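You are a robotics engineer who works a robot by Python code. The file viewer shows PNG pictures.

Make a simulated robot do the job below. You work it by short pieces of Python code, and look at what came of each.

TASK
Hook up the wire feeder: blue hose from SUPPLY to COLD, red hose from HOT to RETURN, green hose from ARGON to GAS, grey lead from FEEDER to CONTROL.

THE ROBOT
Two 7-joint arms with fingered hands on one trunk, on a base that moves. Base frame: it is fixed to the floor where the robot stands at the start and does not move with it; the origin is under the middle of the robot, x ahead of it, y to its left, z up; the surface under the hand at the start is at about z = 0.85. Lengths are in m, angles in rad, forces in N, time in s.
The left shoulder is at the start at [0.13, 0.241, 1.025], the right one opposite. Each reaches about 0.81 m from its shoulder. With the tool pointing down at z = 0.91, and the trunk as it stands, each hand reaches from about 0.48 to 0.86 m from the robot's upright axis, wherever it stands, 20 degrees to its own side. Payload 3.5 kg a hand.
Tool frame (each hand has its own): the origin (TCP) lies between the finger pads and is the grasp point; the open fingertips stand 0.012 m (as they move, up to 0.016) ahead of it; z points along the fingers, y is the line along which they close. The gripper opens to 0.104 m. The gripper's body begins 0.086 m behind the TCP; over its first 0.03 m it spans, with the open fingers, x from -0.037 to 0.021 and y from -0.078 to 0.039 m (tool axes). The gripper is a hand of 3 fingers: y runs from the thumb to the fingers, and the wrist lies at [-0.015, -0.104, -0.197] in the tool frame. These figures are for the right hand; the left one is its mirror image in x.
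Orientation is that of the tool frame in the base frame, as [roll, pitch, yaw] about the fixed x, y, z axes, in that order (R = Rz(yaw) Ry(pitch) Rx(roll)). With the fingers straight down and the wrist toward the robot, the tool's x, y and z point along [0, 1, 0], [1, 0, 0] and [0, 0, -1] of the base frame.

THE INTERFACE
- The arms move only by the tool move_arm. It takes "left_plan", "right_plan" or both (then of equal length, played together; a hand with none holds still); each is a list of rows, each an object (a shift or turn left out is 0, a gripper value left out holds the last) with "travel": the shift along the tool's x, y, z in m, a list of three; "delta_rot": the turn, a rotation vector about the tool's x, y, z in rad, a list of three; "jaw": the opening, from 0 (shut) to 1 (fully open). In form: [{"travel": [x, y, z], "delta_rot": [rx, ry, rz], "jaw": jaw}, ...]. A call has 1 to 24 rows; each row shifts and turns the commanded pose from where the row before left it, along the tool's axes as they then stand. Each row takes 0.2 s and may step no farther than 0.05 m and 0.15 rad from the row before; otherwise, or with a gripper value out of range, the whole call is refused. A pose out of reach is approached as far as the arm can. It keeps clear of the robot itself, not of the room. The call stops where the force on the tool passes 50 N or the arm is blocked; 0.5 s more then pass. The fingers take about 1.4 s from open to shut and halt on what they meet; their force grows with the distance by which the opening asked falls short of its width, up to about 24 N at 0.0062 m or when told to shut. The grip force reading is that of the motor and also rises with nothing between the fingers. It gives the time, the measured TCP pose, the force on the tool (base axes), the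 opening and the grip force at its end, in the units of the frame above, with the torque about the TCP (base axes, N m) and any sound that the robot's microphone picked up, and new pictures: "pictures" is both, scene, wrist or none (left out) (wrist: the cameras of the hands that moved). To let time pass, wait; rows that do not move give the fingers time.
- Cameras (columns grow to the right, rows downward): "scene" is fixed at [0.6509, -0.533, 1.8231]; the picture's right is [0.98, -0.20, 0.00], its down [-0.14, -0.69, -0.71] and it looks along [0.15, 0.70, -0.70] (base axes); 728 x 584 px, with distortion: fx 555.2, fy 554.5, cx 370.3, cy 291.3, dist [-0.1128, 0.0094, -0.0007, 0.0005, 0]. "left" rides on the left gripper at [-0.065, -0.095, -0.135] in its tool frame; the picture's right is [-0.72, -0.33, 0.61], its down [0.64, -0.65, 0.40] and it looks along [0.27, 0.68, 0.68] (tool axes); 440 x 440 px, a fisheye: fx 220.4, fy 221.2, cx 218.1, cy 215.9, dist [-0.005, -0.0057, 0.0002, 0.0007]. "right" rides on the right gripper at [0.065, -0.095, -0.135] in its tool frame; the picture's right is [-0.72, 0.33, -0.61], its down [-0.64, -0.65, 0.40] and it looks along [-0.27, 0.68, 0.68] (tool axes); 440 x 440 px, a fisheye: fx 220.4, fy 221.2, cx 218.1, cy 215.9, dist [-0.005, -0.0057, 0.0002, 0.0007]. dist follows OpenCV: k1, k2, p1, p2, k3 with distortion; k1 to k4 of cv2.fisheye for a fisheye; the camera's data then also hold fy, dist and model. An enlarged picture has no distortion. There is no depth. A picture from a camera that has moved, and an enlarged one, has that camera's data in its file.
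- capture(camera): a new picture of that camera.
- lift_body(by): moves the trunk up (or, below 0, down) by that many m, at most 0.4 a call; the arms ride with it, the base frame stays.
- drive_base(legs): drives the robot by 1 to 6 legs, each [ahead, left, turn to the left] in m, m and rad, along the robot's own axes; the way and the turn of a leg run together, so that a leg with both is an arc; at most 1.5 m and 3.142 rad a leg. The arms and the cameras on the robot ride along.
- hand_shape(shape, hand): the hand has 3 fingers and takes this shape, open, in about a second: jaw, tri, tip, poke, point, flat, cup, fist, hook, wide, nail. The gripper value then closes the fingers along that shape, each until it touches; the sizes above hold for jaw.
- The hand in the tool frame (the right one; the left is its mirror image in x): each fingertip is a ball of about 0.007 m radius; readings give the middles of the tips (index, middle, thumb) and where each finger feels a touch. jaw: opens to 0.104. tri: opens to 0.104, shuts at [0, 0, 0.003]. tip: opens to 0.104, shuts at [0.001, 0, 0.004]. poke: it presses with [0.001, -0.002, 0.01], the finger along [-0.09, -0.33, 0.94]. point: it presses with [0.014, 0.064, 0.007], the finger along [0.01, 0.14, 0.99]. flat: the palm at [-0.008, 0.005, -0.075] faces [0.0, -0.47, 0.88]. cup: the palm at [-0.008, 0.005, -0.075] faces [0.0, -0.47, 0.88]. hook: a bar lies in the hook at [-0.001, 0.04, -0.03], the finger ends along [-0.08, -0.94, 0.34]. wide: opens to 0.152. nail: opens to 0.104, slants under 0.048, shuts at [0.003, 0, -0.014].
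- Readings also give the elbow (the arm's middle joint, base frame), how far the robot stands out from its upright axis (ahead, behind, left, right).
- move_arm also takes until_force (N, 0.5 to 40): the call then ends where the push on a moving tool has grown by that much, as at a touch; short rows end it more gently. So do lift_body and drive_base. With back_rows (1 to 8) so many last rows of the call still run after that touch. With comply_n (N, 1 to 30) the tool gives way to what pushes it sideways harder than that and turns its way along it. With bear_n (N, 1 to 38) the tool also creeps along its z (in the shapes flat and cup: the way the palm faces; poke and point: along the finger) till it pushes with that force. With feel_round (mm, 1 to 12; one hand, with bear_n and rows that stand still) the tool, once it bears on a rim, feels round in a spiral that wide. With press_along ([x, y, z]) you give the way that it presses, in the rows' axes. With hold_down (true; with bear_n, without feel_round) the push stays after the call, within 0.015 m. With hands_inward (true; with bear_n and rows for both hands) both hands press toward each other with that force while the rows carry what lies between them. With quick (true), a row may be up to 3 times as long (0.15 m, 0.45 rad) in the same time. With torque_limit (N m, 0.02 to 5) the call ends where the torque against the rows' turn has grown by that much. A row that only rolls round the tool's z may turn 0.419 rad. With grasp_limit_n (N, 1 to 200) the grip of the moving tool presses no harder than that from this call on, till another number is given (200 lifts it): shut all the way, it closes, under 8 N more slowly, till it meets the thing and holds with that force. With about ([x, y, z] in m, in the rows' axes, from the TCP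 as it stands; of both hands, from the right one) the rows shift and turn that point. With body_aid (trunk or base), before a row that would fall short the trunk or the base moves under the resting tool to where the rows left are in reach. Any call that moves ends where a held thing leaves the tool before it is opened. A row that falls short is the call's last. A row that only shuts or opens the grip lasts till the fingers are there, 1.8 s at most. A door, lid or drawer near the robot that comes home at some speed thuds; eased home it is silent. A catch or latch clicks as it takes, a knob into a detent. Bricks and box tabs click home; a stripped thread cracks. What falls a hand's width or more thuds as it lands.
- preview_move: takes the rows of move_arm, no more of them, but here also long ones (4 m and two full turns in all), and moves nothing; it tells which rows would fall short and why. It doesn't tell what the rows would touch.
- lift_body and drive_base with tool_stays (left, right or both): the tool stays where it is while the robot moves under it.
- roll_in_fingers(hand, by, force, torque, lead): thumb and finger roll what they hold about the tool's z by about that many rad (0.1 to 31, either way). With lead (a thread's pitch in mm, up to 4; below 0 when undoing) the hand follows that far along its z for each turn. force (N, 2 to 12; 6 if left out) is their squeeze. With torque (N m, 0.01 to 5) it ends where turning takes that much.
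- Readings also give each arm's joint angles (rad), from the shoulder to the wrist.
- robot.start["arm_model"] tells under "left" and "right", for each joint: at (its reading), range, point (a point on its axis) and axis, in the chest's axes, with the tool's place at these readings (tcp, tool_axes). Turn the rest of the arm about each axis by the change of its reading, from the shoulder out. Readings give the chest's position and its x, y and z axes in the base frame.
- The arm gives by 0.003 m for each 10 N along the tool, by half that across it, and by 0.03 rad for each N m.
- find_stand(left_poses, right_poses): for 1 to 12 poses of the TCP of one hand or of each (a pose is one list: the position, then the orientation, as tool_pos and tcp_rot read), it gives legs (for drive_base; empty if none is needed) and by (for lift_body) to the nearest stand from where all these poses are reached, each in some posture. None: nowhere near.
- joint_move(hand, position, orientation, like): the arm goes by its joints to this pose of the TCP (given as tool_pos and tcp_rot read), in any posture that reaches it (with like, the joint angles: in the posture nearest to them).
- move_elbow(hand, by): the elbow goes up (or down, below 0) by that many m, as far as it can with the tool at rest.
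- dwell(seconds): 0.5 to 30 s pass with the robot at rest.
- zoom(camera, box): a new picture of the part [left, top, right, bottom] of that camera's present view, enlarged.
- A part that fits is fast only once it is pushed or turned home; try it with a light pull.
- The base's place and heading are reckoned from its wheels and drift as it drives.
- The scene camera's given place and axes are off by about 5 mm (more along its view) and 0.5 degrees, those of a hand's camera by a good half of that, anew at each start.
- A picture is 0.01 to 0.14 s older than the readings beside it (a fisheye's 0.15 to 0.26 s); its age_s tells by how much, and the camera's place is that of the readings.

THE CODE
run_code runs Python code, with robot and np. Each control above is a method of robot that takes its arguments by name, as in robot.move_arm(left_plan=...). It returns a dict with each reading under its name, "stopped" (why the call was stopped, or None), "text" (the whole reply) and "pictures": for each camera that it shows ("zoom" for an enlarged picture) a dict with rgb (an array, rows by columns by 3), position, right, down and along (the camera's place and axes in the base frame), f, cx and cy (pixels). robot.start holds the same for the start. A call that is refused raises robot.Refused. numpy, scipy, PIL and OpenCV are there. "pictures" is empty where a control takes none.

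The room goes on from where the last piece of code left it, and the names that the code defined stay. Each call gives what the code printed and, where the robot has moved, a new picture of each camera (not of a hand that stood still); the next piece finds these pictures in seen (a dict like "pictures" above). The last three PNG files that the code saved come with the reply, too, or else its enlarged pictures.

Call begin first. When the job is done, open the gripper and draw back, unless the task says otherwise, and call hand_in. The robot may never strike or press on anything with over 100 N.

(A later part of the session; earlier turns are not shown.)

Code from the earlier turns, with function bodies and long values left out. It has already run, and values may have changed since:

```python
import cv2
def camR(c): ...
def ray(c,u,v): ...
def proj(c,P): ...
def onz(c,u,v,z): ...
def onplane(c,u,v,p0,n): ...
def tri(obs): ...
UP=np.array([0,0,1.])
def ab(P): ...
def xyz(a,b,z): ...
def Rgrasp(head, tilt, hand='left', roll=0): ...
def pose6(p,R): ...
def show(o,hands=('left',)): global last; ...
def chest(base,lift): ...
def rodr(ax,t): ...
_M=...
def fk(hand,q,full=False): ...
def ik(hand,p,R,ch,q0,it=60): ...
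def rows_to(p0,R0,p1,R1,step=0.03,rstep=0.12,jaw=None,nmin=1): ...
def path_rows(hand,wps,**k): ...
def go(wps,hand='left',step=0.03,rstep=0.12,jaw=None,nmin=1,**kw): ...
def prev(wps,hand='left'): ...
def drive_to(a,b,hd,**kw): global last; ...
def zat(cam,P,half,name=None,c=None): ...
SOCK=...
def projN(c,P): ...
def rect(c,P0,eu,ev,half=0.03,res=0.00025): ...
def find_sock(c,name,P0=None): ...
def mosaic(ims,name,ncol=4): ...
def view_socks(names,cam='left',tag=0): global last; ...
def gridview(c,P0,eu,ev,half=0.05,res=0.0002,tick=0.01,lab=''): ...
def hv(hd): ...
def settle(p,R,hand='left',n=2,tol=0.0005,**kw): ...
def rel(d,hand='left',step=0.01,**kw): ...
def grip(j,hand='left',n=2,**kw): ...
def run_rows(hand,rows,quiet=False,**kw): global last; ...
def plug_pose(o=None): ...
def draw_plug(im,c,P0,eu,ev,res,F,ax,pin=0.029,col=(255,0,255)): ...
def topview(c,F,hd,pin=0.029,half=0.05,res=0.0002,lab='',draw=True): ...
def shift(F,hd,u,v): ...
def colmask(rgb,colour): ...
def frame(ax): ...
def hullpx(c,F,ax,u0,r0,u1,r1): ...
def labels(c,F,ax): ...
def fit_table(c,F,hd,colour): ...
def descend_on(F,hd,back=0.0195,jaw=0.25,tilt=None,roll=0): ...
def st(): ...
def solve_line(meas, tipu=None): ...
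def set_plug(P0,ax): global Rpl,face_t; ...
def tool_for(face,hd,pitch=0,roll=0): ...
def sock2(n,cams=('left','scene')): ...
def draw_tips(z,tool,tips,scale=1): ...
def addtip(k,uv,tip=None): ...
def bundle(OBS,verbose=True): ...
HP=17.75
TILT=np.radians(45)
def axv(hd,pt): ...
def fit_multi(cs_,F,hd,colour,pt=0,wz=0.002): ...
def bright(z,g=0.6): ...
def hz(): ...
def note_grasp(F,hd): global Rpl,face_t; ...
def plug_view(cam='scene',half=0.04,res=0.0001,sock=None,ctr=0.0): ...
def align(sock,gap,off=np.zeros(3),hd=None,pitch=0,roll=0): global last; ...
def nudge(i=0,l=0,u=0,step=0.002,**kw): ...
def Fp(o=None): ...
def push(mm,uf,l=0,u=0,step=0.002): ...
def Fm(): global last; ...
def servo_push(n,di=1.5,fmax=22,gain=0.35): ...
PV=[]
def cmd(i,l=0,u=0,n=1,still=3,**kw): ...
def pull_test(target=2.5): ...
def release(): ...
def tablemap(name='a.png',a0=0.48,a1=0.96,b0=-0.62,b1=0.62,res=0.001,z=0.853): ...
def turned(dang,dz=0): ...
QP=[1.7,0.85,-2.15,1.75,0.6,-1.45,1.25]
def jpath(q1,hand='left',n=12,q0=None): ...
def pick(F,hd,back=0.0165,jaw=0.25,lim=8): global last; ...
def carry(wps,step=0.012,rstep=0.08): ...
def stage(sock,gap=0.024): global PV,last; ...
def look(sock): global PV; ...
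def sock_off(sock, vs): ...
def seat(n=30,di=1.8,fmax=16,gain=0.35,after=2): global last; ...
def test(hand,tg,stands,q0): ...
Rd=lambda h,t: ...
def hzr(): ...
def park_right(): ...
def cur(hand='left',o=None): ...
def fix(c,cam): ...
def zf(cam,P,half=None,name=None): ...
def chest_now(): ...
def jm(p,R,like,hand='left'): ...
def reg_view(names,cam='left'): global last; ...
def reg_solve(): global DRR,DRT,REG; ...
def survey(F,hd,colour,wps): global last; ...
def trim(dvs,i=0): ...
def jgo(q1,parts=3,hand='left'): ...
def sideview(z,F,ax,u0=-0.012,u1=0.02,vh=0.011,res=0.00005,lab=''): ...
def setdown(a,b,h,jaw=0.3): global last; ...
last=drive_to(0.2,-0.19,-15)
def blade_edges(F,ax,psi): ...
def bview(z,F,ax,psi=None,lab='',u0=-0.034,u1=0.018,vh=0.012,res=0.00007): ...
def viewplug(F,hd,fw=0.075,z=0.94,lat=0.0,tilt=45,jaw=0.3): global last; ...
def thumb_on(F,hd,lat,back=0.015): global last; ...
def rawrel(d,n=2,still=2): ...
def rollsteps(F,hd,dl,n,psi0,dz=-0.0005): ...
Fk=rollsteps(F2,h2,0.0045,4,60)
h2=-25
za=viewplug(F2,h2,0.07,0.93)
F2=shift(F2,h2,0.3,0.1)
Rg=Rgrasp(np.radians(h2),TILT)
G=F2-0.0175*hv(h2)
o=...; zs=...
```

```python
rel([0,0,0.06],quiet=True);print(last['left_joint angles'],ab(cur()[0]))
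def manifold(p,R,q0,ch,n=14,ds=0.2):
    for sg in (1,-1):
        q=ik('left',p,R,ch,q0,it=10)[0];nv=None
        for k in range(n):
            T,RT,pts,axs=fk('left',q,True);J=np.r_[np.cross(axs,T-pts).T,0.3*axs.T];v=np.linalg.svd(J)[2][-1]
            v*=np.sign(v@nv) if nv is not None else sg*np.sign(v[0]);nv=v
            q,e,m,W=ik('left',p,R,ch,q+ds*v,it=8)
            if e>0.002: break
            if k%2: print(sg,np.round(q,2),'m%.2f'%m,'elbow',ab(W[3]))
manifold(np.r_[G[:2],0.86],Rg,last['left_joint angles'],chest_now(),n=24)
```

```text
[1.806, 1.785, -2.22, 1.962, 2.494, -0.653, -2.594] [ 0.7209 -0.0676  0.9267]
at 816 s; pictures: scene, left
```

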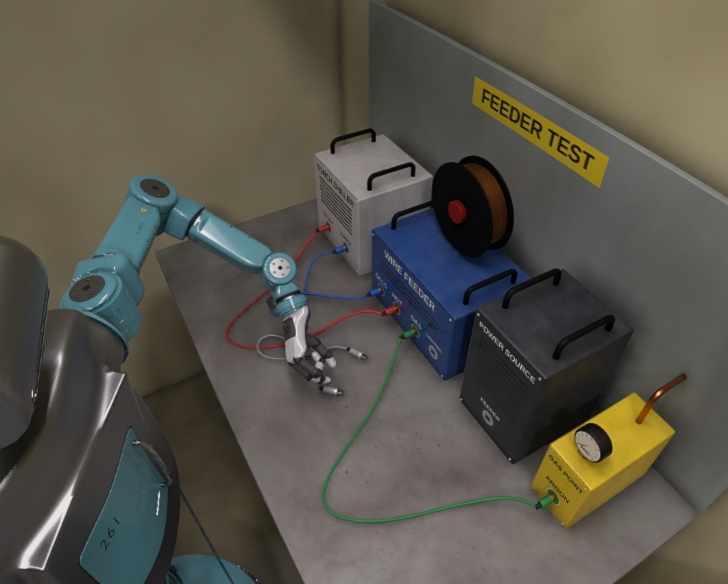

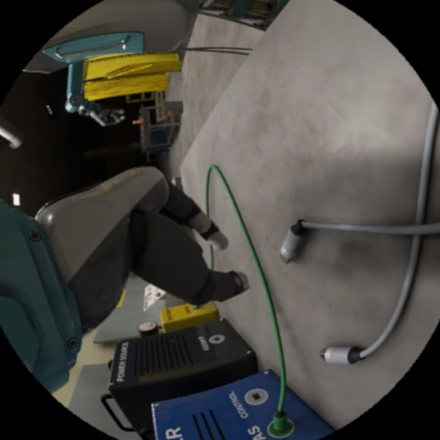

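```python
qc=last['left_joint angles'];print(last['chest position'],{k:v for k,v in last.items() if 'trunk' in k})
x,y,h=last['robot x, y, heading']
for lift in (0.2,0.15,0.1,0.05):
    ch=chest([x,y,h],lift);print(lift,ch[0])
    for nm,p,R,q0 in [('pick2',np.r_[G[:2],0.86],Rg,qc),('pick2b',np.r_[G[:2],0.86],Rg,[1.2,1.2,-1.2,1.9,1.8,-0.6,-1.8]),
        ('pick1',xyz(0.82,0.0,0.86),Rgrasp(np.radians(-45),TILT),qc),
        ('FEED',SOCK['FEED']-0.017*hv(HP),Rgrasp(np.radians(HP),TILT,roll=np.radians(10)),QP),('CTRL',SOCK['CTRL']-0.017*hv(HP),Rgrasp(np.radians(HP),TILT,roll=np.radians(20)),QP)]:
        q,e,m,W=ik('left',p,R,ch,q0);print('  ',nm,np.round(q,2),'e%.3f m%.2f'%(e,m),'elbow',ab(W[3]))
```

```text
[0.2885, -0.132, 1.234] {'trunk travel left (down, up)': [-0.328, 0.426]}
0.2 [ 0.2882 -0.1306  1.227 ]
   pick2 [ 1.46  1.61 -2.14  1.85  2.86 -0.53 -3.  ] e0.019 m0.00 elbow [0.5499 0.2336 1.2074]
   pick2b [ 1.43  1.61 -2.11  1.85  2.86 -0.53 -3.  ] e0.020 m0.00 elbow [0.5501 0.2335 1.2077]
   pick1 [ 0.4   0.96 -0.04  0.89  1.86 -1.73 -2.89] e0.000 m0.11 elbow [0.5789 0.1496 1.0669]
   FEED [ 1.22  0.71 -1.35  1.32  0.72 -0.68 -0.45] e0.000 m1.12 elbow [0.6651 0.0112 1.1213]
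   CTRL [ 1.13  1.17 -1.34  1.6   0.88 -0.66 -0.68] e0.000 m0.91 elbow [0.6306 0.1409 1.1562]
0.15 [ 0.3032 -0.1346  1.1795]
   pick2 [ 2.05  1.88 -2.4   1.99  2.38 -0.68 -2.55] e0.000 m0.17 elbow [0.4992 0.255  1.1334]
   pick2b [ 2.04  1.88 -2.39  1.99  2.38 -0.68 -2.56] e0.000 m0.17 elbow [0.4998 0.2549 1.1343]
   pick1 [ 0.27  1.05  0.11  1.12  1.96 -1.73 -2.74] e0.000 m0.26 elbow [0.5739 0.1721 1.0335]
   FEED [ 1.33  0.8  -1.34  1.49  0.76 -0.8  -0.42] e0.000 m1.03 elbow [0.6822 0.0246 1.0948]
   CTRL [ 1.26  1.27 -1.33  1.74  0.95 -0.76 -0.69] e0.000 m0.77 elbow [0.6351 0.1525 1.1303]
0.1 [ 0.3182 -0.1387  1.132 ]
   pick2 [ 2.02  2.   -2.16  2.11  2.26 -0.81 -2.36] e0.000 m0.40 elbow [0.4784 0.2573 1.0868]
   pick2b [ 2.02  2.   -2.16  2.11  2.27 -0.81 -2.36] e0.000 m0.40 elbow [0.4785 0.2573 1.0871]
   pick1 [ 0.96  1.55 -1.16  1.27  2.66 -1.41 -2.96] e0.000 m0.04 elbow [0.5952 0.2032 1.1122]
   FEED [ 1.46  0.87 -1.33  1.62  0.82 -0.9  -0.41] e0.000 m0.89 elbow [0.6973 0.0327 1.069 ]
   CTRL [ 1.4   1.35 -1.32  1.85  1.04 -0.86 -0.72] e0.000 m0.67 elbow [0.6386 0.1601 1.1013]
0.05 [ 0.3375 -0.1439  1.0815]
   pick2 [ 2.07  2.12 -1.96  2.21  2.23 -0.96 -2.2 ] e0.000 m0.30 elbow [0.463  0.2524 1.0332]
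   pick2b [ 2.07  2.11 -1.96  2.21  2.23 -0.96 -2.21] e0.000 m0.30 elbow [0.463  0.2524 1.0334]
   pick1 [ 1.77  1.67 -1.75  1.4   2.59 -1.48 -2.81] e0.000 m0.19 elbow [0.5842 0.2125 1.0716]
   FEED [ 1.62  0.93 -1.32  1.74  0.9  -1.01 -0.4 ] e0.000 m0.77 elbow [0.7139 0.0375 1.0414]
   CTRL [ 1.57  1.42 -1.29  1.94  1.14 -0.97 -0.76] e0.000 m0.57 elbow [0.6432 0.1645 1.0659]
at 816 s; pictures: none, as the robot has not moved
```

```python
last=robot.lift_body(by=-0.10,tool_stays='left');show(last);print(last['chest position'],last['stands out'])
za=viewplug(F2,h2,0.07,0.93);zs=zf('scene',F2)
mosaic([bview(za,F2,hv(h2),-10),bview(zs,F2,hv(h2),-10)],'a.png',2)
```

```text
t 818.5 stopped: None
left pos [0.7076 0.1519 0.9256] ab [ 0.7208 -0.0654  0.9256] rot [-3.137, -0.78, -0.441] F [-0.6, 0.7, 0.0] M [-0.02, -0.03, 0.01] gap 0.0247 grip 0.1 q [1.831, 2.011, -1.803, 2.168, 2.334, -0.895, -2.232]
[0.317, -0.1405, 1.1344] [0.391, 0.24, 0.592, 0.564]
PREVIEW every row is in reach
left fingertips at the last pose, as now bent (base frame): [[0.782, 0.097, 0.927], [0.764, 0.132, 0.97], [0.798, 0.135, 0.927]]
[1.826, 1.71, -1.799, 1.988, 2.353, -0.787, -2.154]
at 820 s; pictures: scene, right, left, a.png
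```

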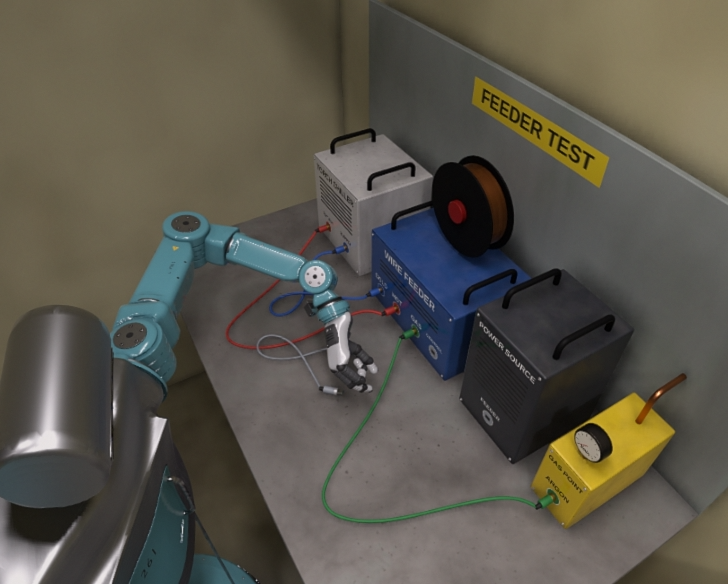

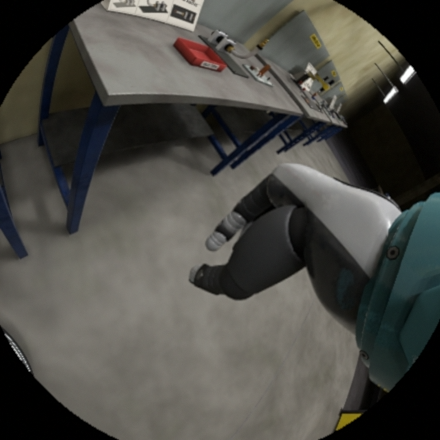

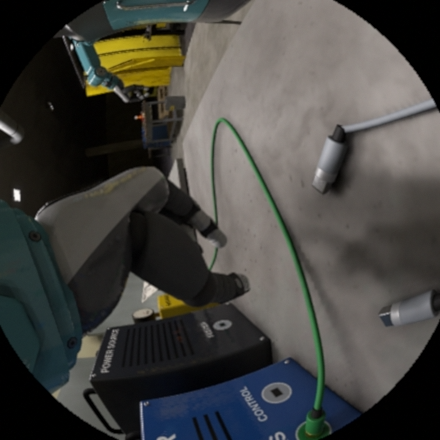

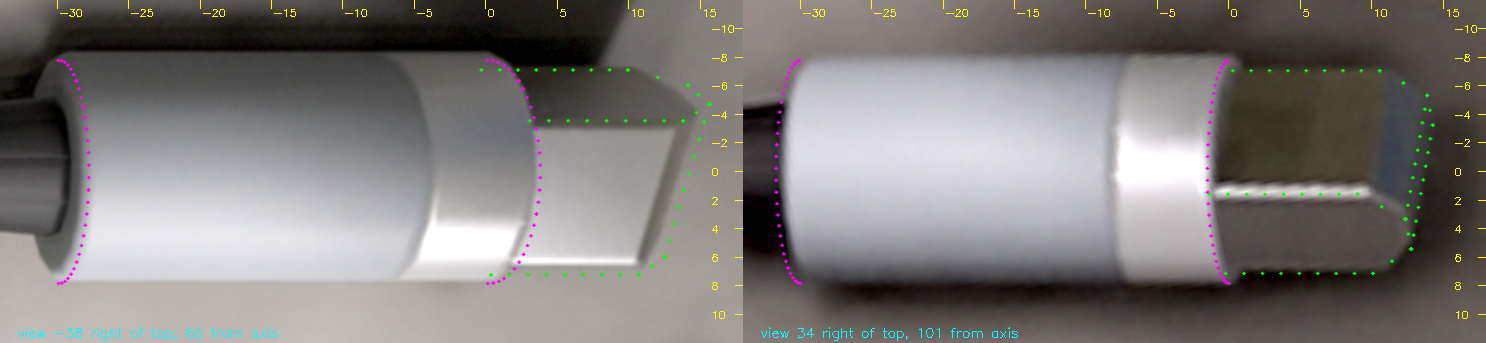

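```python
F2=shift(F2,h2,-0.3,-0.3)
o=pick(F2,h2,back=0.017,jaw=0.25)
Fp_,Rp_=plug_pose();zs=zf('scene',Fp_)
mosaic([bview(zs,Fp_,Rp_[:,0],-10),bview(zs,Fp_,Rp_[:,0])],'a.png',2)
```

```text
settled err mm [ 0.8631 -0.2233  0.6986] rot deg [-0.2115  0.3748  0.2152] [1.829, 1.979, -1.955, 2.126, 2.358, -0.803, -2.367]
t 825.4 stopped: stopped in row 10 (left hand): the force on the tool changed by as much as was asked; the commanded pose now lies on the row's line, as far along as the tool got
left pos [0.7085 0.1508 0.8608] ab [ 0.7213 -0.0667  0.8608] rot [3.133, -0.781, -0.423] F [1.0, 0.6, 1.4] M [-0.02, -0.02, -0.01] gap 0.0268 grip 0.1 q [1.836, 1.951, -2.047, 2.096, 2.382, -0.752, -2.452]
off mm 1.9389790743003412 1.6600889877303981
t 826.9 stopped: None
left pos [0.7067 0.1513 0.861 ] ab [ 0.7197 -0.0657  0.861 ] rot [3.132, -0.783, -0.423] F [0.9, -0.9, 3.2] M [-0.05, -0.02, -0.01] gap 0.0099 grip 7.7 q [1.838, 1.953, -2.049, 2.096, 2.386, -0.752, -2.454]
[[0.0005, 0.012, 0.005], [0.009, -0.0033, -0.0467], [-0.0004, -0.0149, 0.0028]] {'left_touch': [[-0.0019, 0.0109, 0.0084], None, [-0.0011, -0.0109, 0.0049]]}
face in tool [ 0.0169  0.0019 -0.0032]
0.0096 3.6 [[-0.0012, 0.012, 0.0029], [0.0082, -0.0025, -0.0548], [-0.0004, -0.0149, 0.0028]] [[0.0007, 0.0074, 0.004], None, [-0.0001, -0.0083, 0.0027]] None
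0.0096 3.3 [[-0.0012, 0.012, 0.0029], [0.0082, -0.0025, -0.0548], [-0.0004, -0.0149, 0.0028]] [[-0.0005, 0.0064, 0.0037], None, [0.0003, -0.009, 0.0032]] [-0.01, -0.13, -0.2]
at 830 s; pictures: scene, left, b.png, a.png
```

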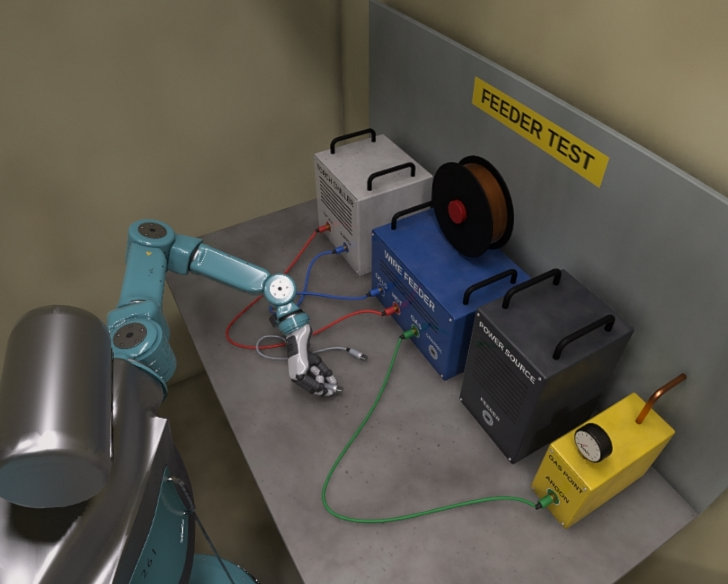

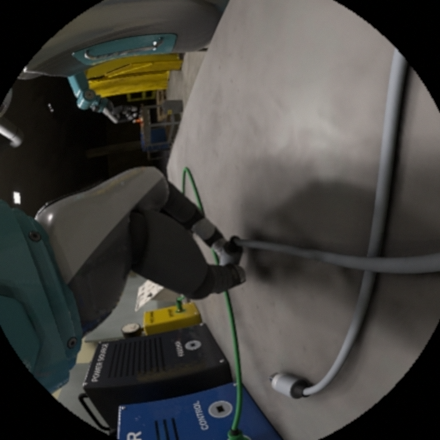

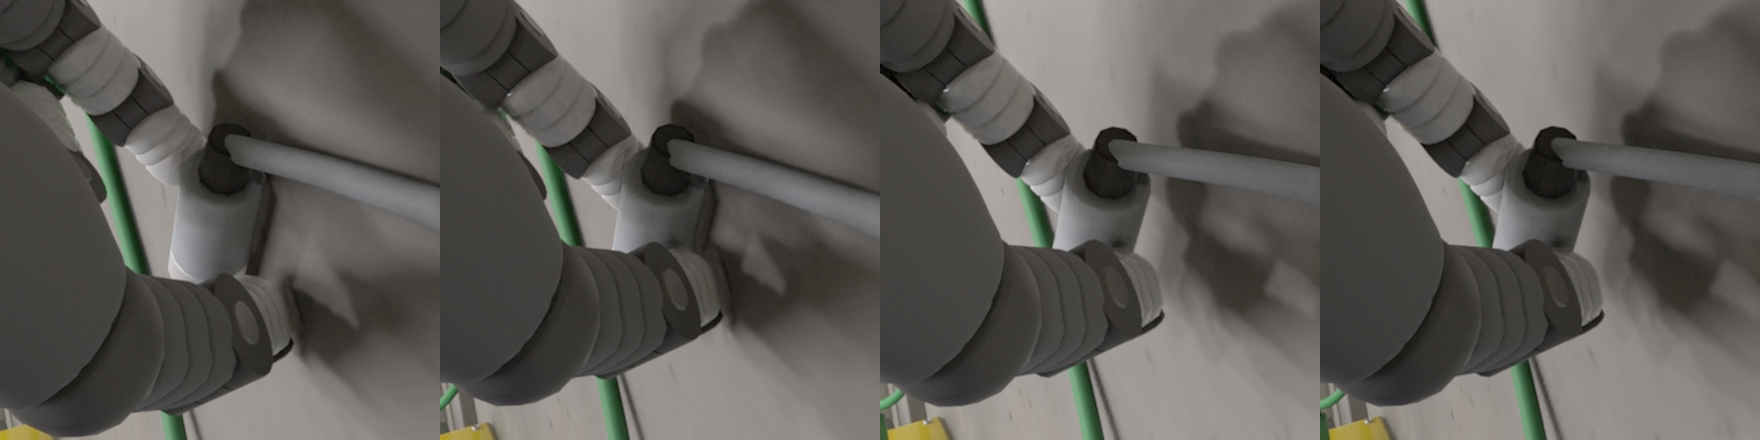

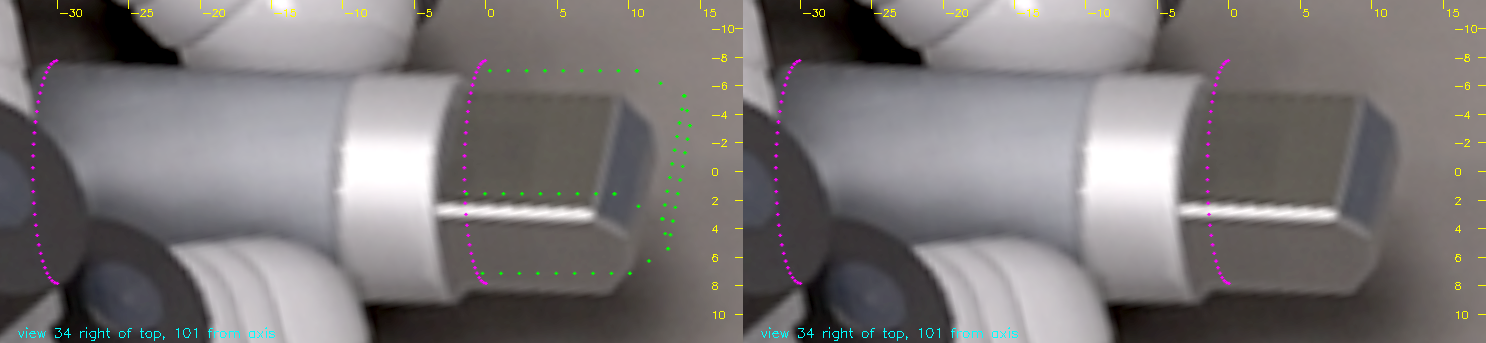

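```python
W=[(0.725,-0.075,0.92,-20),(0.75,-0.17,0.94,0),(0.80,-0.27,0.93,15),(0.85,-0.30,0.91,17.75)]
o=prev([(xyz(a,b,z),Rgrasp(np.radians(h),TILT)) for a,b,z,h in W])
if 'fall short' not in o['text']:
    carry(W)
    mosaic([hz()],'b.png');tablemap('a.png',b0=-0.55,b1=0.25)
```

```text
PREVIEW every row is in reach
left fingertips at the last pose, as now bent (base frame): [[0.907, -0.039, 0.905], [0.869, -0.035, 0.953], [0.899, -0.013, 0.906]]
(0.725, -0.075, 0.92, -20) [ 1.79  2.02 -1.81  2.21  2.3  -0.76 -2.17] [0.69 0.2  1.1 ]
0.0096 3.9 [[-0.0012, 0.012, 0.0029], [0.0082, -0.0025, -0.0548], [-0.0004, -0.0149, 0.0028]] [[-0.0004, 0.0071, 0.0044], None, [0.0005, -0.0093, 0.0031]] None
(0.75, -0.17, 0.94, 0) [ 1.56  1.71 -1.56  2.43  1.12 -0.48 -0.64] [-0.13  0.25  0.2 ]
0.0089 3.6 [[-0.0009, 0.0128, 0.0052], [0.0078, -0.0033, -0.0545], [0.0003, -0.0148, 0.003]] [[0.0, 0.0079, 0.0046], None, [0.0, -0.0088, 0.0029]] None
(0.8, -0.27, 0.93, 15) [ 1.54  1.2  -1.5   2.26  0.6  -0.9   0.07] [-0.06 -0.19 -0.7 ]
0.0089 3.7 [[-0.0009, 0.0128, 0.0052], [0.0078, -0.0033, -0.0545], [0.0003, -0.0148, 0.003]] [[-0.0004, 0.0082, 0.0051], None, [0.0, -0.0084, 0.0028]] None
(0.85, -0.3, 0.91, 17.75) [ 1.54  1.04 -1.54  2.    0.57 -0.83  0.06] [-0.29  0.41 -0.1 ]
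0.0089 3.7 [[-0.0009, 0.0128, 0.0052], [0.0078, -0.0033, -0.0545], [0.0003, -0.0148, 0.003]] [[-0.0006, 0.008, 0.0047], None, [0.0002, -0.0086, 0.0029]] None
at 838 s; pictures: scene, left, b.png, a.png
```

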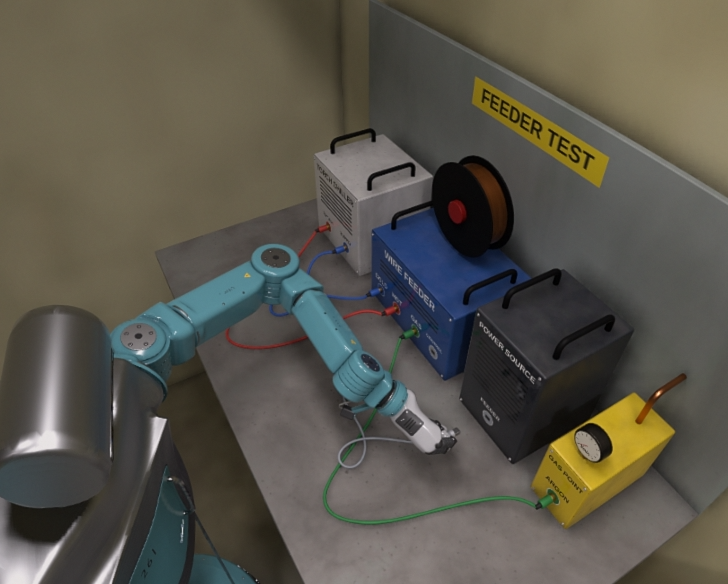

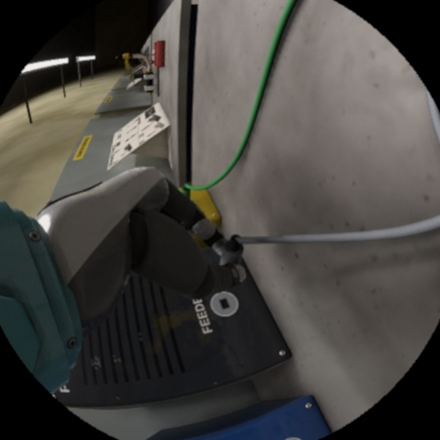

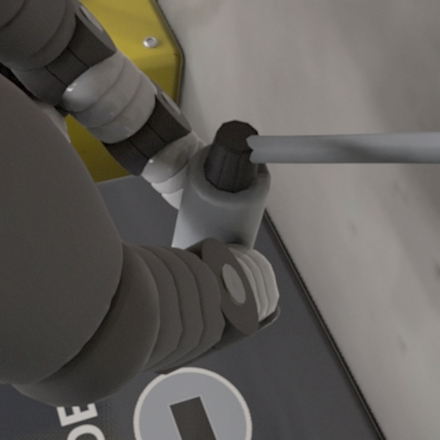

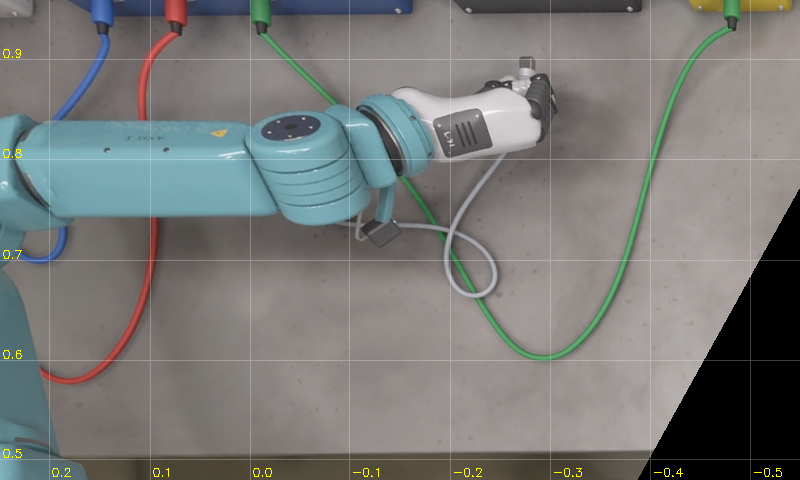

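```python
PIN=0.0133;PINR=5.5
stage('FEED',gap=0.03)
Fp_,Rp_=plug_pose()
mosaic([bview(PV[0]['z'],Fp_,Rp_[:,0],-10),bview(PV[0]['z'],Fp_,Rp_[:,0])],'b.png',2)
```

```text
0.0086 3.5 [[-0.0009, 0.0124, 0.0046], [0.0078, -0.0033, -0.0545], [0.0003, -0.0148, 0.003]] [[-0.0015, 0.0073, 0.0049], None, [0.0, -0.0073, 0.0038]] [-0.14, 0.05, -0.33]
[1.545, 1.007, -1.539, 1.859, 0.627, -0.75, -0.014]
at 841 s; pictures: scene, left, a.png, b.png
```

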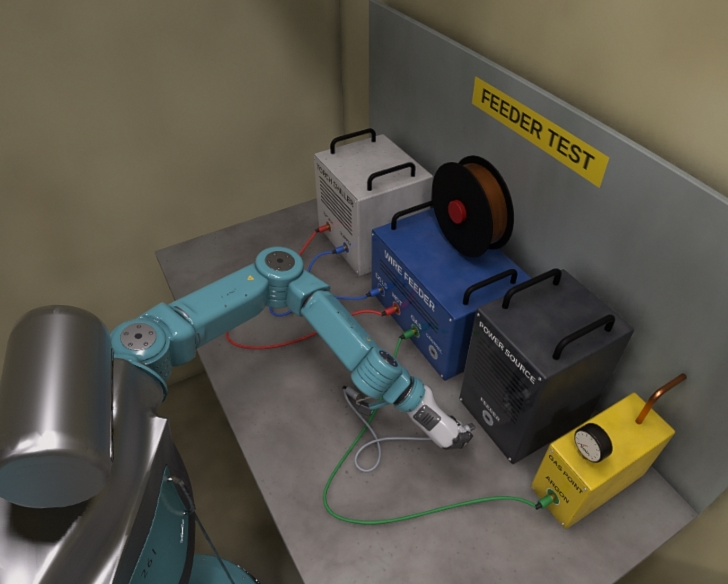

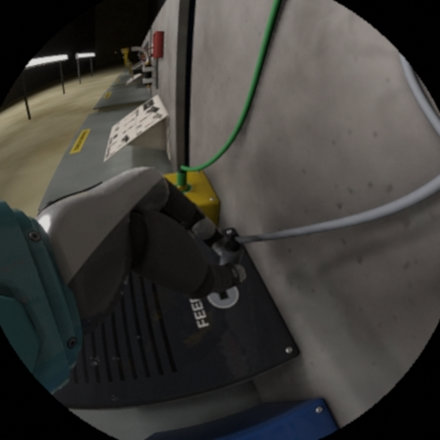

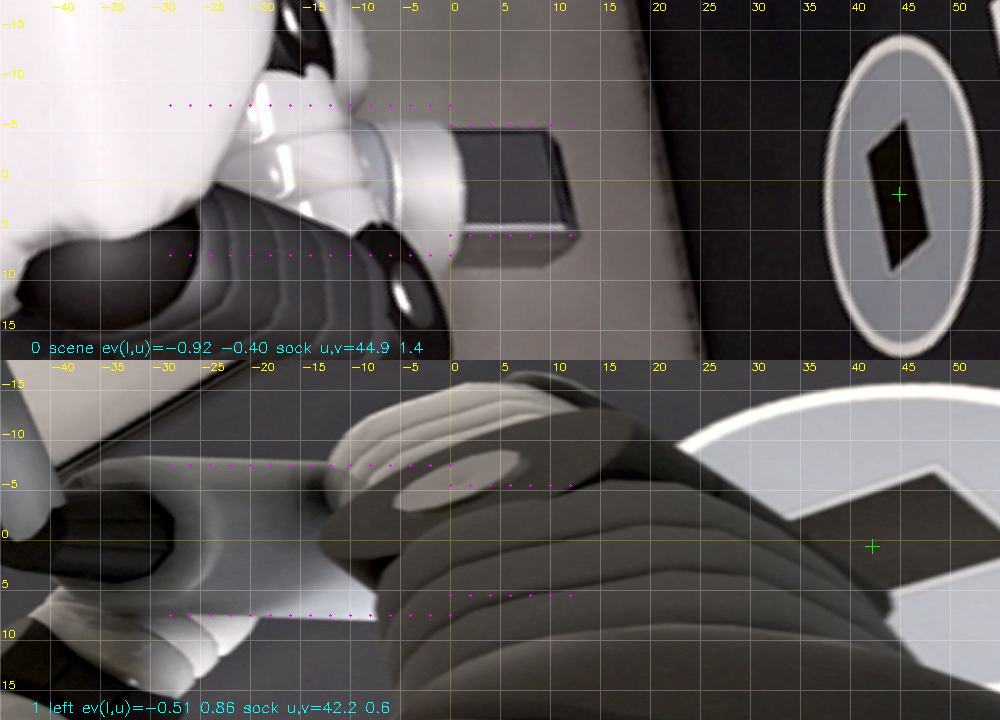

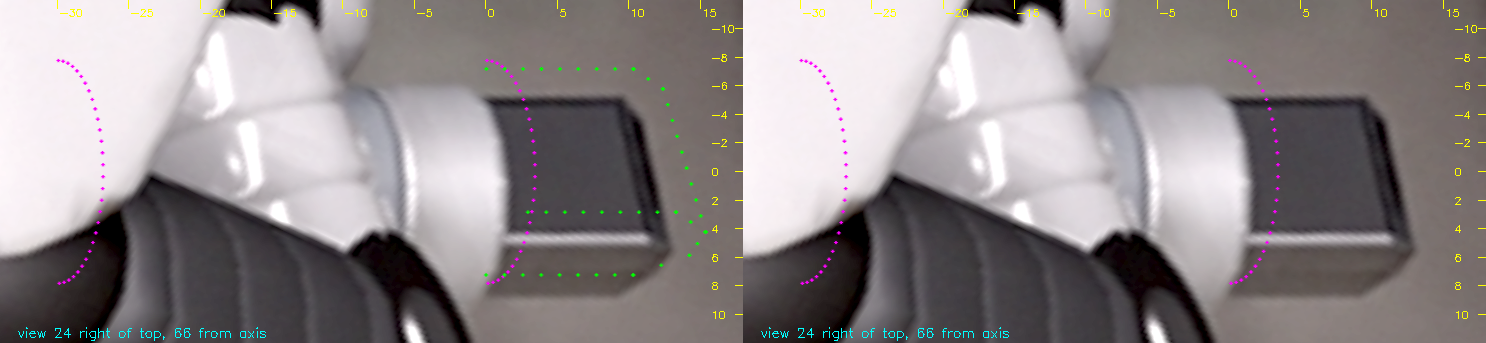

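```python
P0,ax=solve_line([(PV[0],(-5,1.72),(10,1.8)),(PV[1],(-30,-0.5),(-10,0.15))],(PV[0],(-1.8,1.75)));set_plug(P0,ax)
def look2(sock,psi=0,name='a.png'):
    global PV
    PV=[];ims=[plug_view(sock=sock),plug_view('left',sock=sock)];th=np.linspace(0,2*np.pi,70)
    for I,pv in zip(ims,PV):
        C=pv['z']['position'];nrm=np.cross(pv['Rp'][:,0],pv['ev']);F=pv['F']
        def px(P):
            dd=P-C;Q=C+dd*(((F-C)@nrm)/(dd@nrm))[:,None]-F;return np.stack([(Q@pv['Rp'][:,0]+0.045)/1e-4,(Q@pv['ev']+0.018)/1e-4],1)
        l_=hv(HP+90);S=SOCK[sock];t=np.linspace(-1,1,9)[:,None]
        pts=np.r_[S+0.016*(np.cos(th)[:,None]*l_+np.sin(th)[:,None]*UP),S+.0065*t*l_+.0045*UP,S+.0065*t*l_-.0045*UP,S+.0065*l_+.0045*t*UP,S-.0065*l_+.0045*t*UP]
        for q in px(pts): cv2.circle(I,(int(round(q[0])),int(round(q[1]))),1,(0,255,0),-1)
    mosaic(ims,name,1)
    Fp_,Rp_=plug_pose();mosaic([bview(PV[0]['z'],Fp_,Rp_[:,0],psi,u0=-0.012,u1=0.03),bview(PV[0]['z'],Fp_,Rp_[:,0],u0=-0.012,u1=0.03)],'b.png',2)
align('FEED',0.015,roll=7);look2('FEED')
```

```text
axis (nominal frame) [ 0.9993 -0.0208  0.0295] point mm [15.0613  0.2972 -3.8336]
model tip-socket (in,left,up) mm [-15.6939  -0.2025   0.9075] yaw,pitch 0.1865624202518532 -0.28028582836020893
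0.0086 3.2 [[-0.0009, 0.0124, 0.0046], [0.0078, -0.0033, -0.0545], [0.0003, -0.0148, 0.003]] [[-0.0008, 0.0062, 0.0057], None, [-0.0004, -0.0089, 0.0028]] [-0.06, -0.37, -0.49]
at 843 s; pictures: scene, left, a.png, b.png
```

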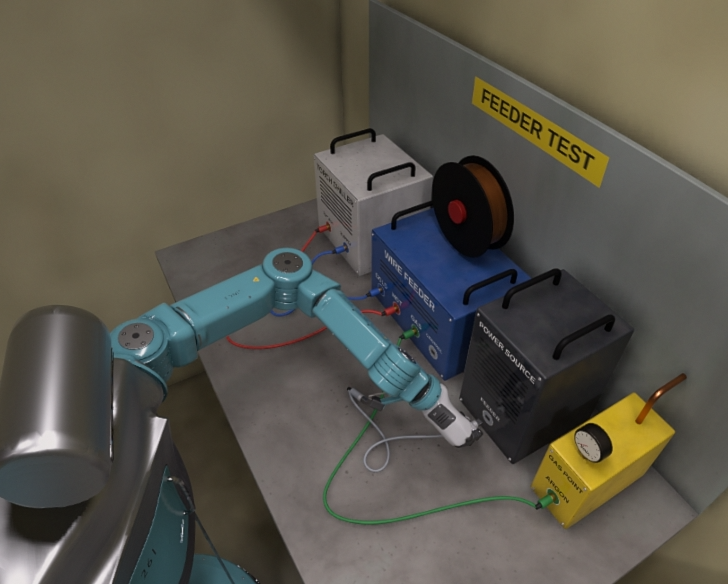

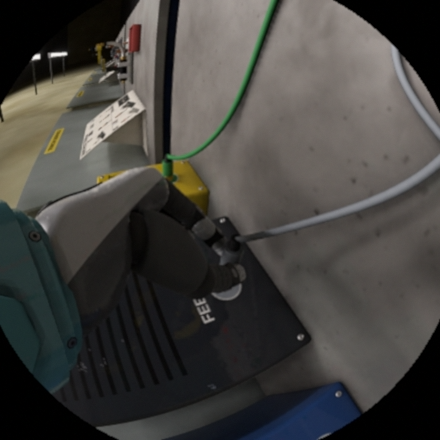

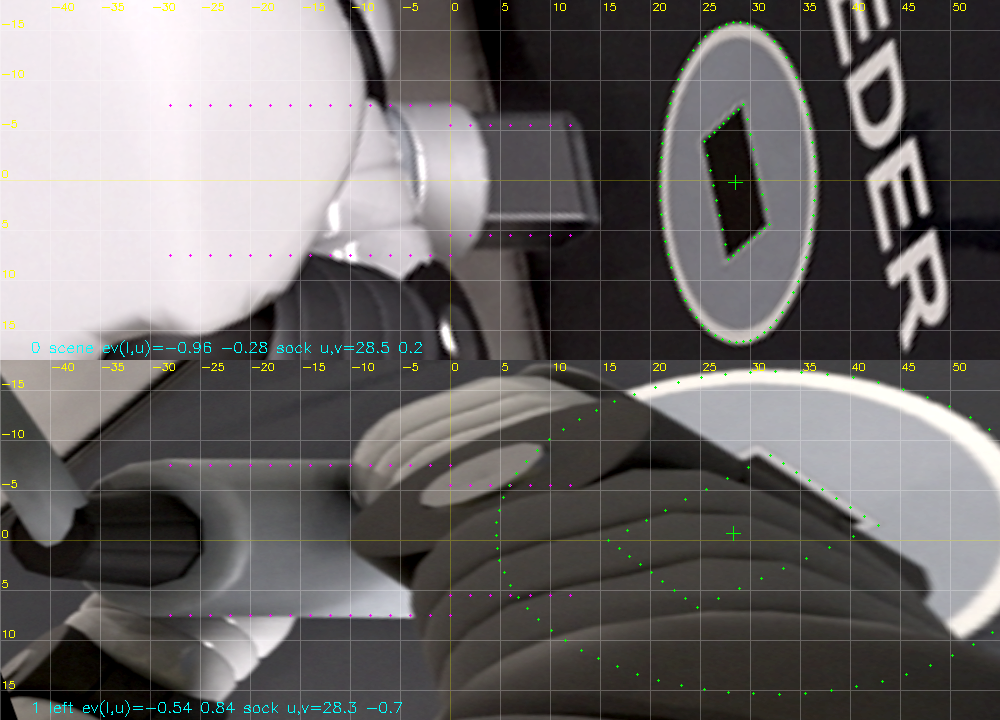

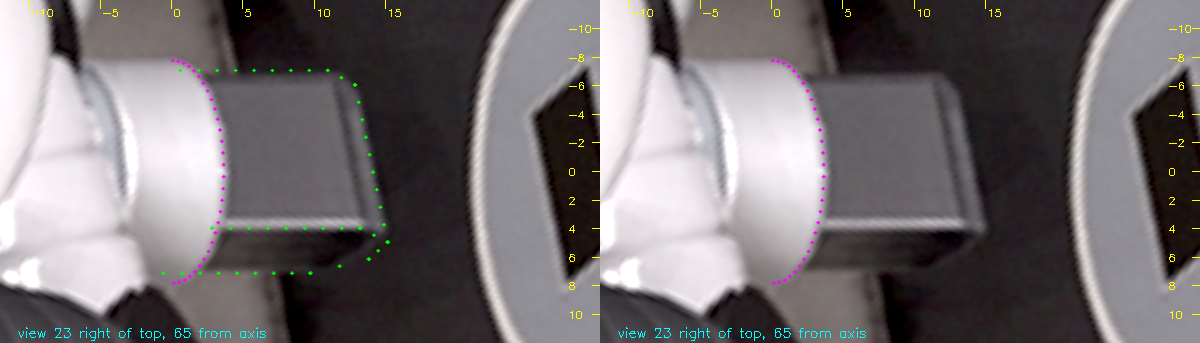

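```python
cmd(11,0,0,n=4)
F_,Rp_=plug_pose();d=F_+PIN*Rp_[:,0]-SOCK['FEED'];print(np.array([d@hv(HP),d@hv(HP+90),d[2]])*1e3);look2('FEED')
```

```text
abz [ 0.9139 -0.3026  0.9042] F [ 0.01  0.25 -0.2 ] grip 3.0
[-4.5499  2.0737 -0.0925]
at 845 s; pictures: scene, left, a.png, b.png
```

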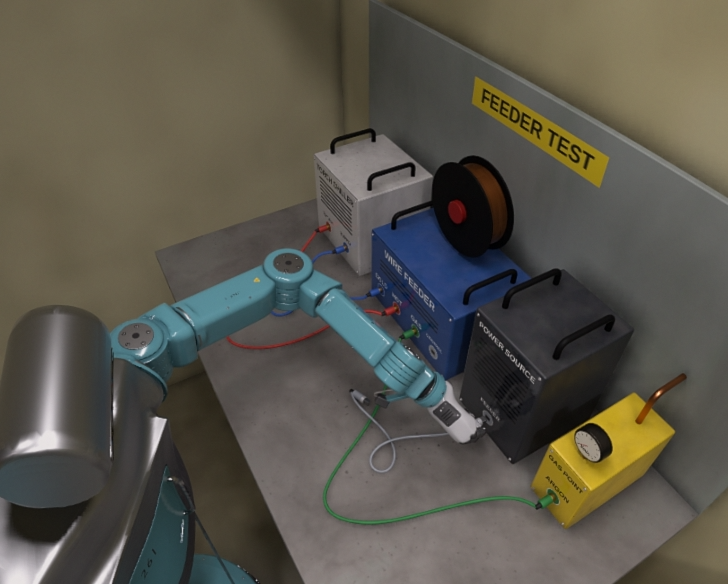

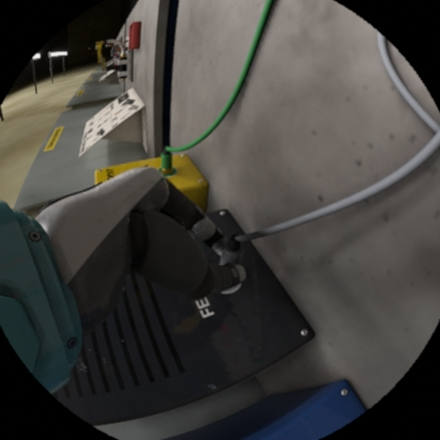

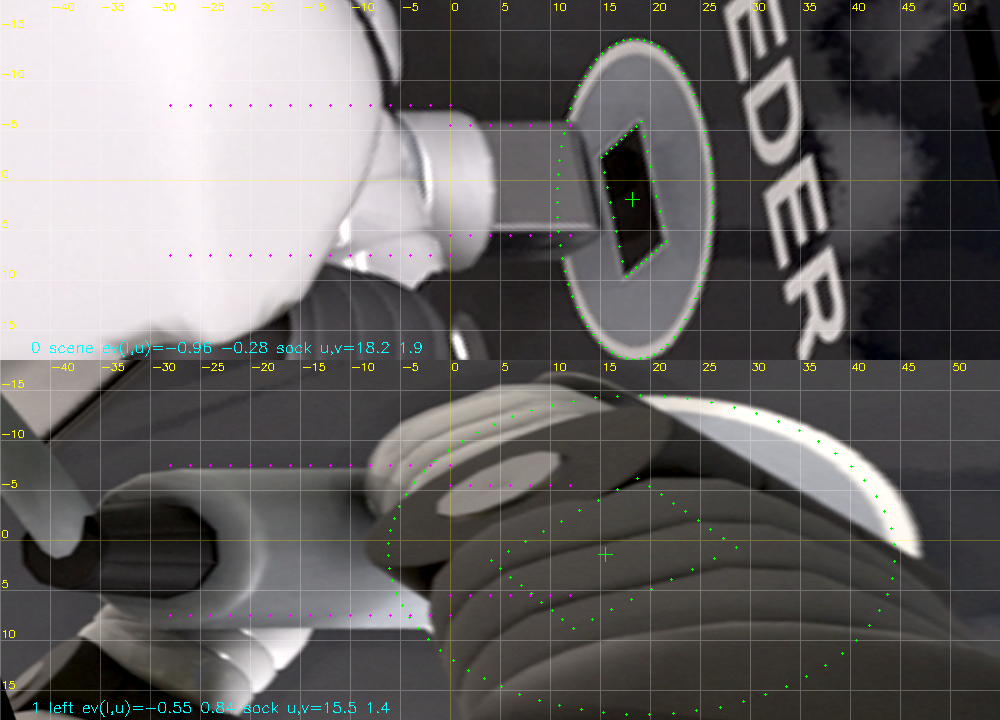

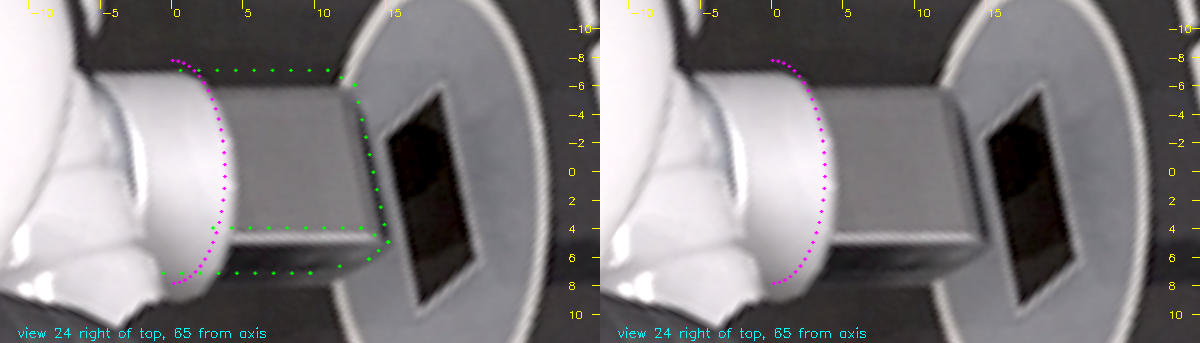

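```python
trim([0.85,0.2])
o=push(12,3,step=0.0015)
look2('FEED')
```

```text
trim l,u -0.7602074452867541 -0.3831345113971684
  abz [ 0.9155 -0.3054  0.9026] F [0.07 0.09 0.01] grip 3.2
t 848.4 stopped: stopped in row 9 (left hand): the force on the tool changed by as much as was asked; the commanded pose now lies on the row's line, as far along as the tool got
left pos [ 0.9724 -0.0117  0.9038] ab [ 0.9249 -0.3003  0.9038] rot [-2.982, -0.747, 0.228] F [-0.2, -1.0, 0.3] M [-0.01, 0.0, 0.01] gap 0.0111 grip 5.9 q [1.646, 0.902, -1.6, 1.641, 0.862, -0.78, -0.232]
a=0.9229 F [-0.5  -0.89  0.3 ] stopped
0.0111 5.9 [[-0.0009, 0.0122, 0.004], [0.0078, -0.0026, -0.0576], [-0.0017, -0.0146, 0.0029]] [[-0.0007, 0.0077, 0.0041], None, [-0.001, -0.0079, 0.0034]] None
at 848 s; pictures: scene, left, a.png, b.png
```

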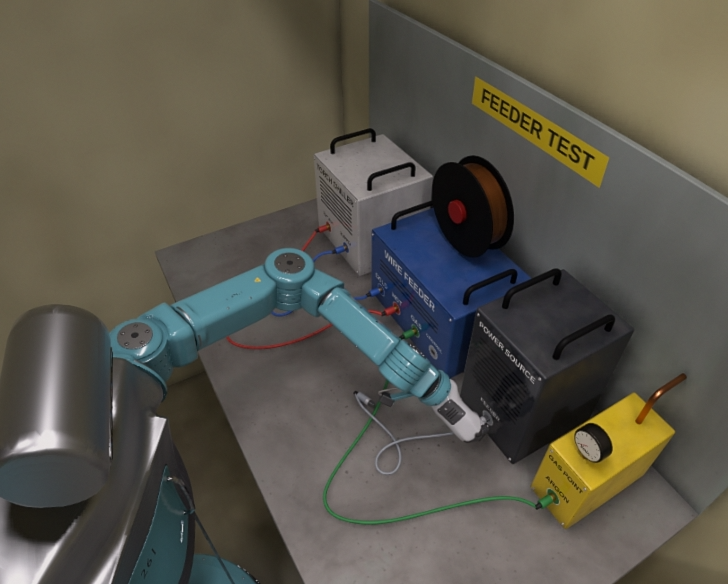

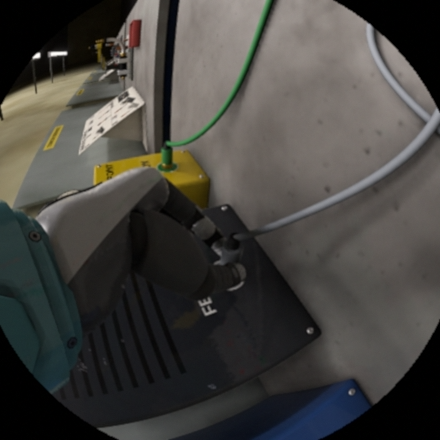

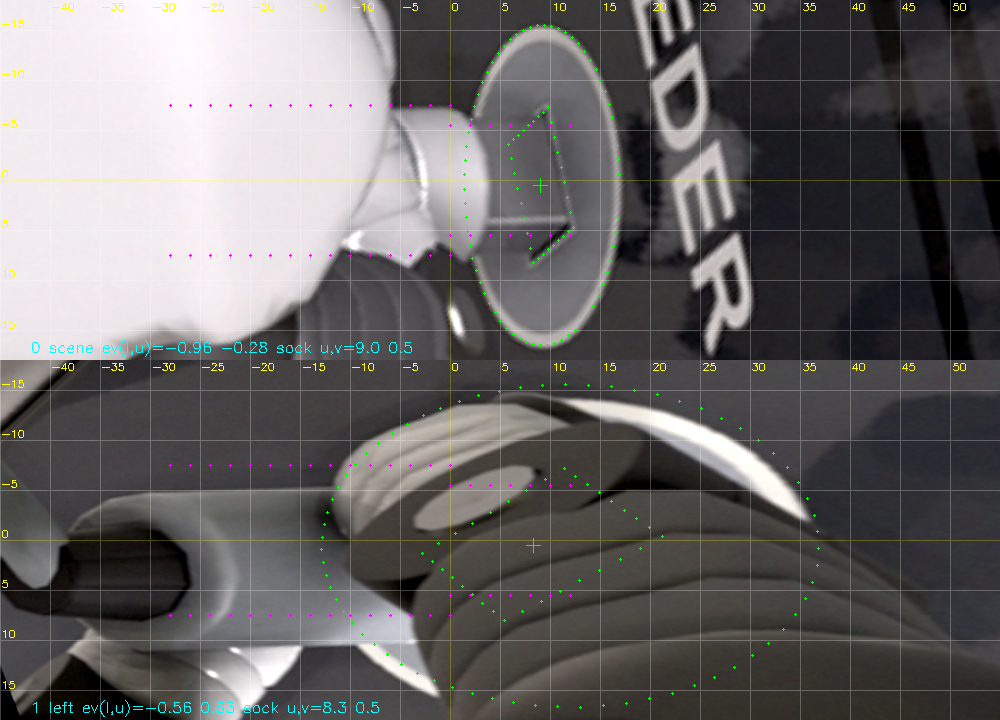

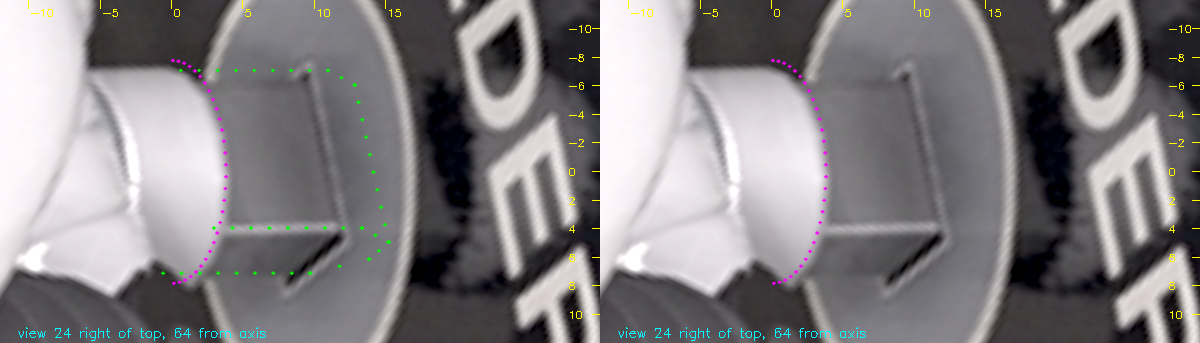

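```python
cmd(1.5,-0.3,0);cmd(1.5)
grip(0.0,grasp_limit_n=18,quiet=True);st()
ok=seat(n=16,di=1.3,fmax=15);print('snap',ok);st()
look2('FEED')
```

```text
abz [ 0.9232 -0.3038  0.9042] F [-2.78 -0.18 -0.38] grip 8.3
  abz [ 0.9239 -0.3051  0.9045] F [-4.27  0.23  0.03] grip 8.0
[[-0.0044, 0.0111, 0.005], [0.0077, -0.002, -0.058], [-0.0014, -0.0128, 0.003]] {'left_touch': [[-0.0042, 0.0075, 0.0038], None, [-0.0019, -0.0082, 0.003]]}
0.009 18.1 [[-0.0044, 0.0111, 0.005], [0.0077, -0.002, -0.058], [-0.0014, -0.0128, 0.003]] [[-0.0042, 0.0075, 0.0038], None, [-0.0019, -0.0082, 0.003]] [-3.32, -0.55, 0.27]
  cmd 1.3 0.4 0.8 abz [ 0.9254 -0.3057  0.9042] F [-2.72 -0.01  1.64] grip 17.9
  cmd 1.3 -0.0 0.7 abz [ 0.9257 -0.3066  0.9032] F [-4.63 -1.45 -0.4 ] grip 17.6
  cmd 1.3 -0.5 0.0 abz [ 0.9273 -0.3054  0.9044] F [-4.76 -1.15 -0.76] grip 18.2
  cmd 1.3 -0.4 -0.1 abz [ 0.9279 -0.3055  0.9054] F [-6.37 -0.16 -0.81] grip 17.3
  cmd 1.3 -0.1 -0.1 abz [ 0.9284 -0.3053  0.905 ] F [-8.16 -0.53  0.26] grip 18.0
  cmd 1.3 -0.2 0.2 abz [ 0.9288 -0.3061  0.9052] F [-10.63   0.41   0.12] grip 18.0
  cmd 1.3 0.1 0.2 abz [ 0.9294 -0.306   0.9053] F [-11.87   0.75  -0.48] grip 18.5
  cmd 1.3 0.3 -0.0 abz [ 0.9293 -0.3046  0.9034] F [-13.62   1.3   -0.66] grip 17.9
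  cmd 1.3 0.5 -0.1 abz [ 0.9299 -0.3044  0.9034] F [-15.14   0.28  -1.3 ] grip 18.5
snap False
0.0092 18.5 [[-0.0014, 0.0107, 0.0033], [0.0083, -0.0019, -0.0599], [-0.0007, -0.0134, 0.0027]] [[-0.0011, 0.0074, 0.0041], None, [-0.001, -0.0092, 0.0027]] [-14.5, -4.35, -1.3]
at 860 s; pictures: scene, left, a.png, b.png
```

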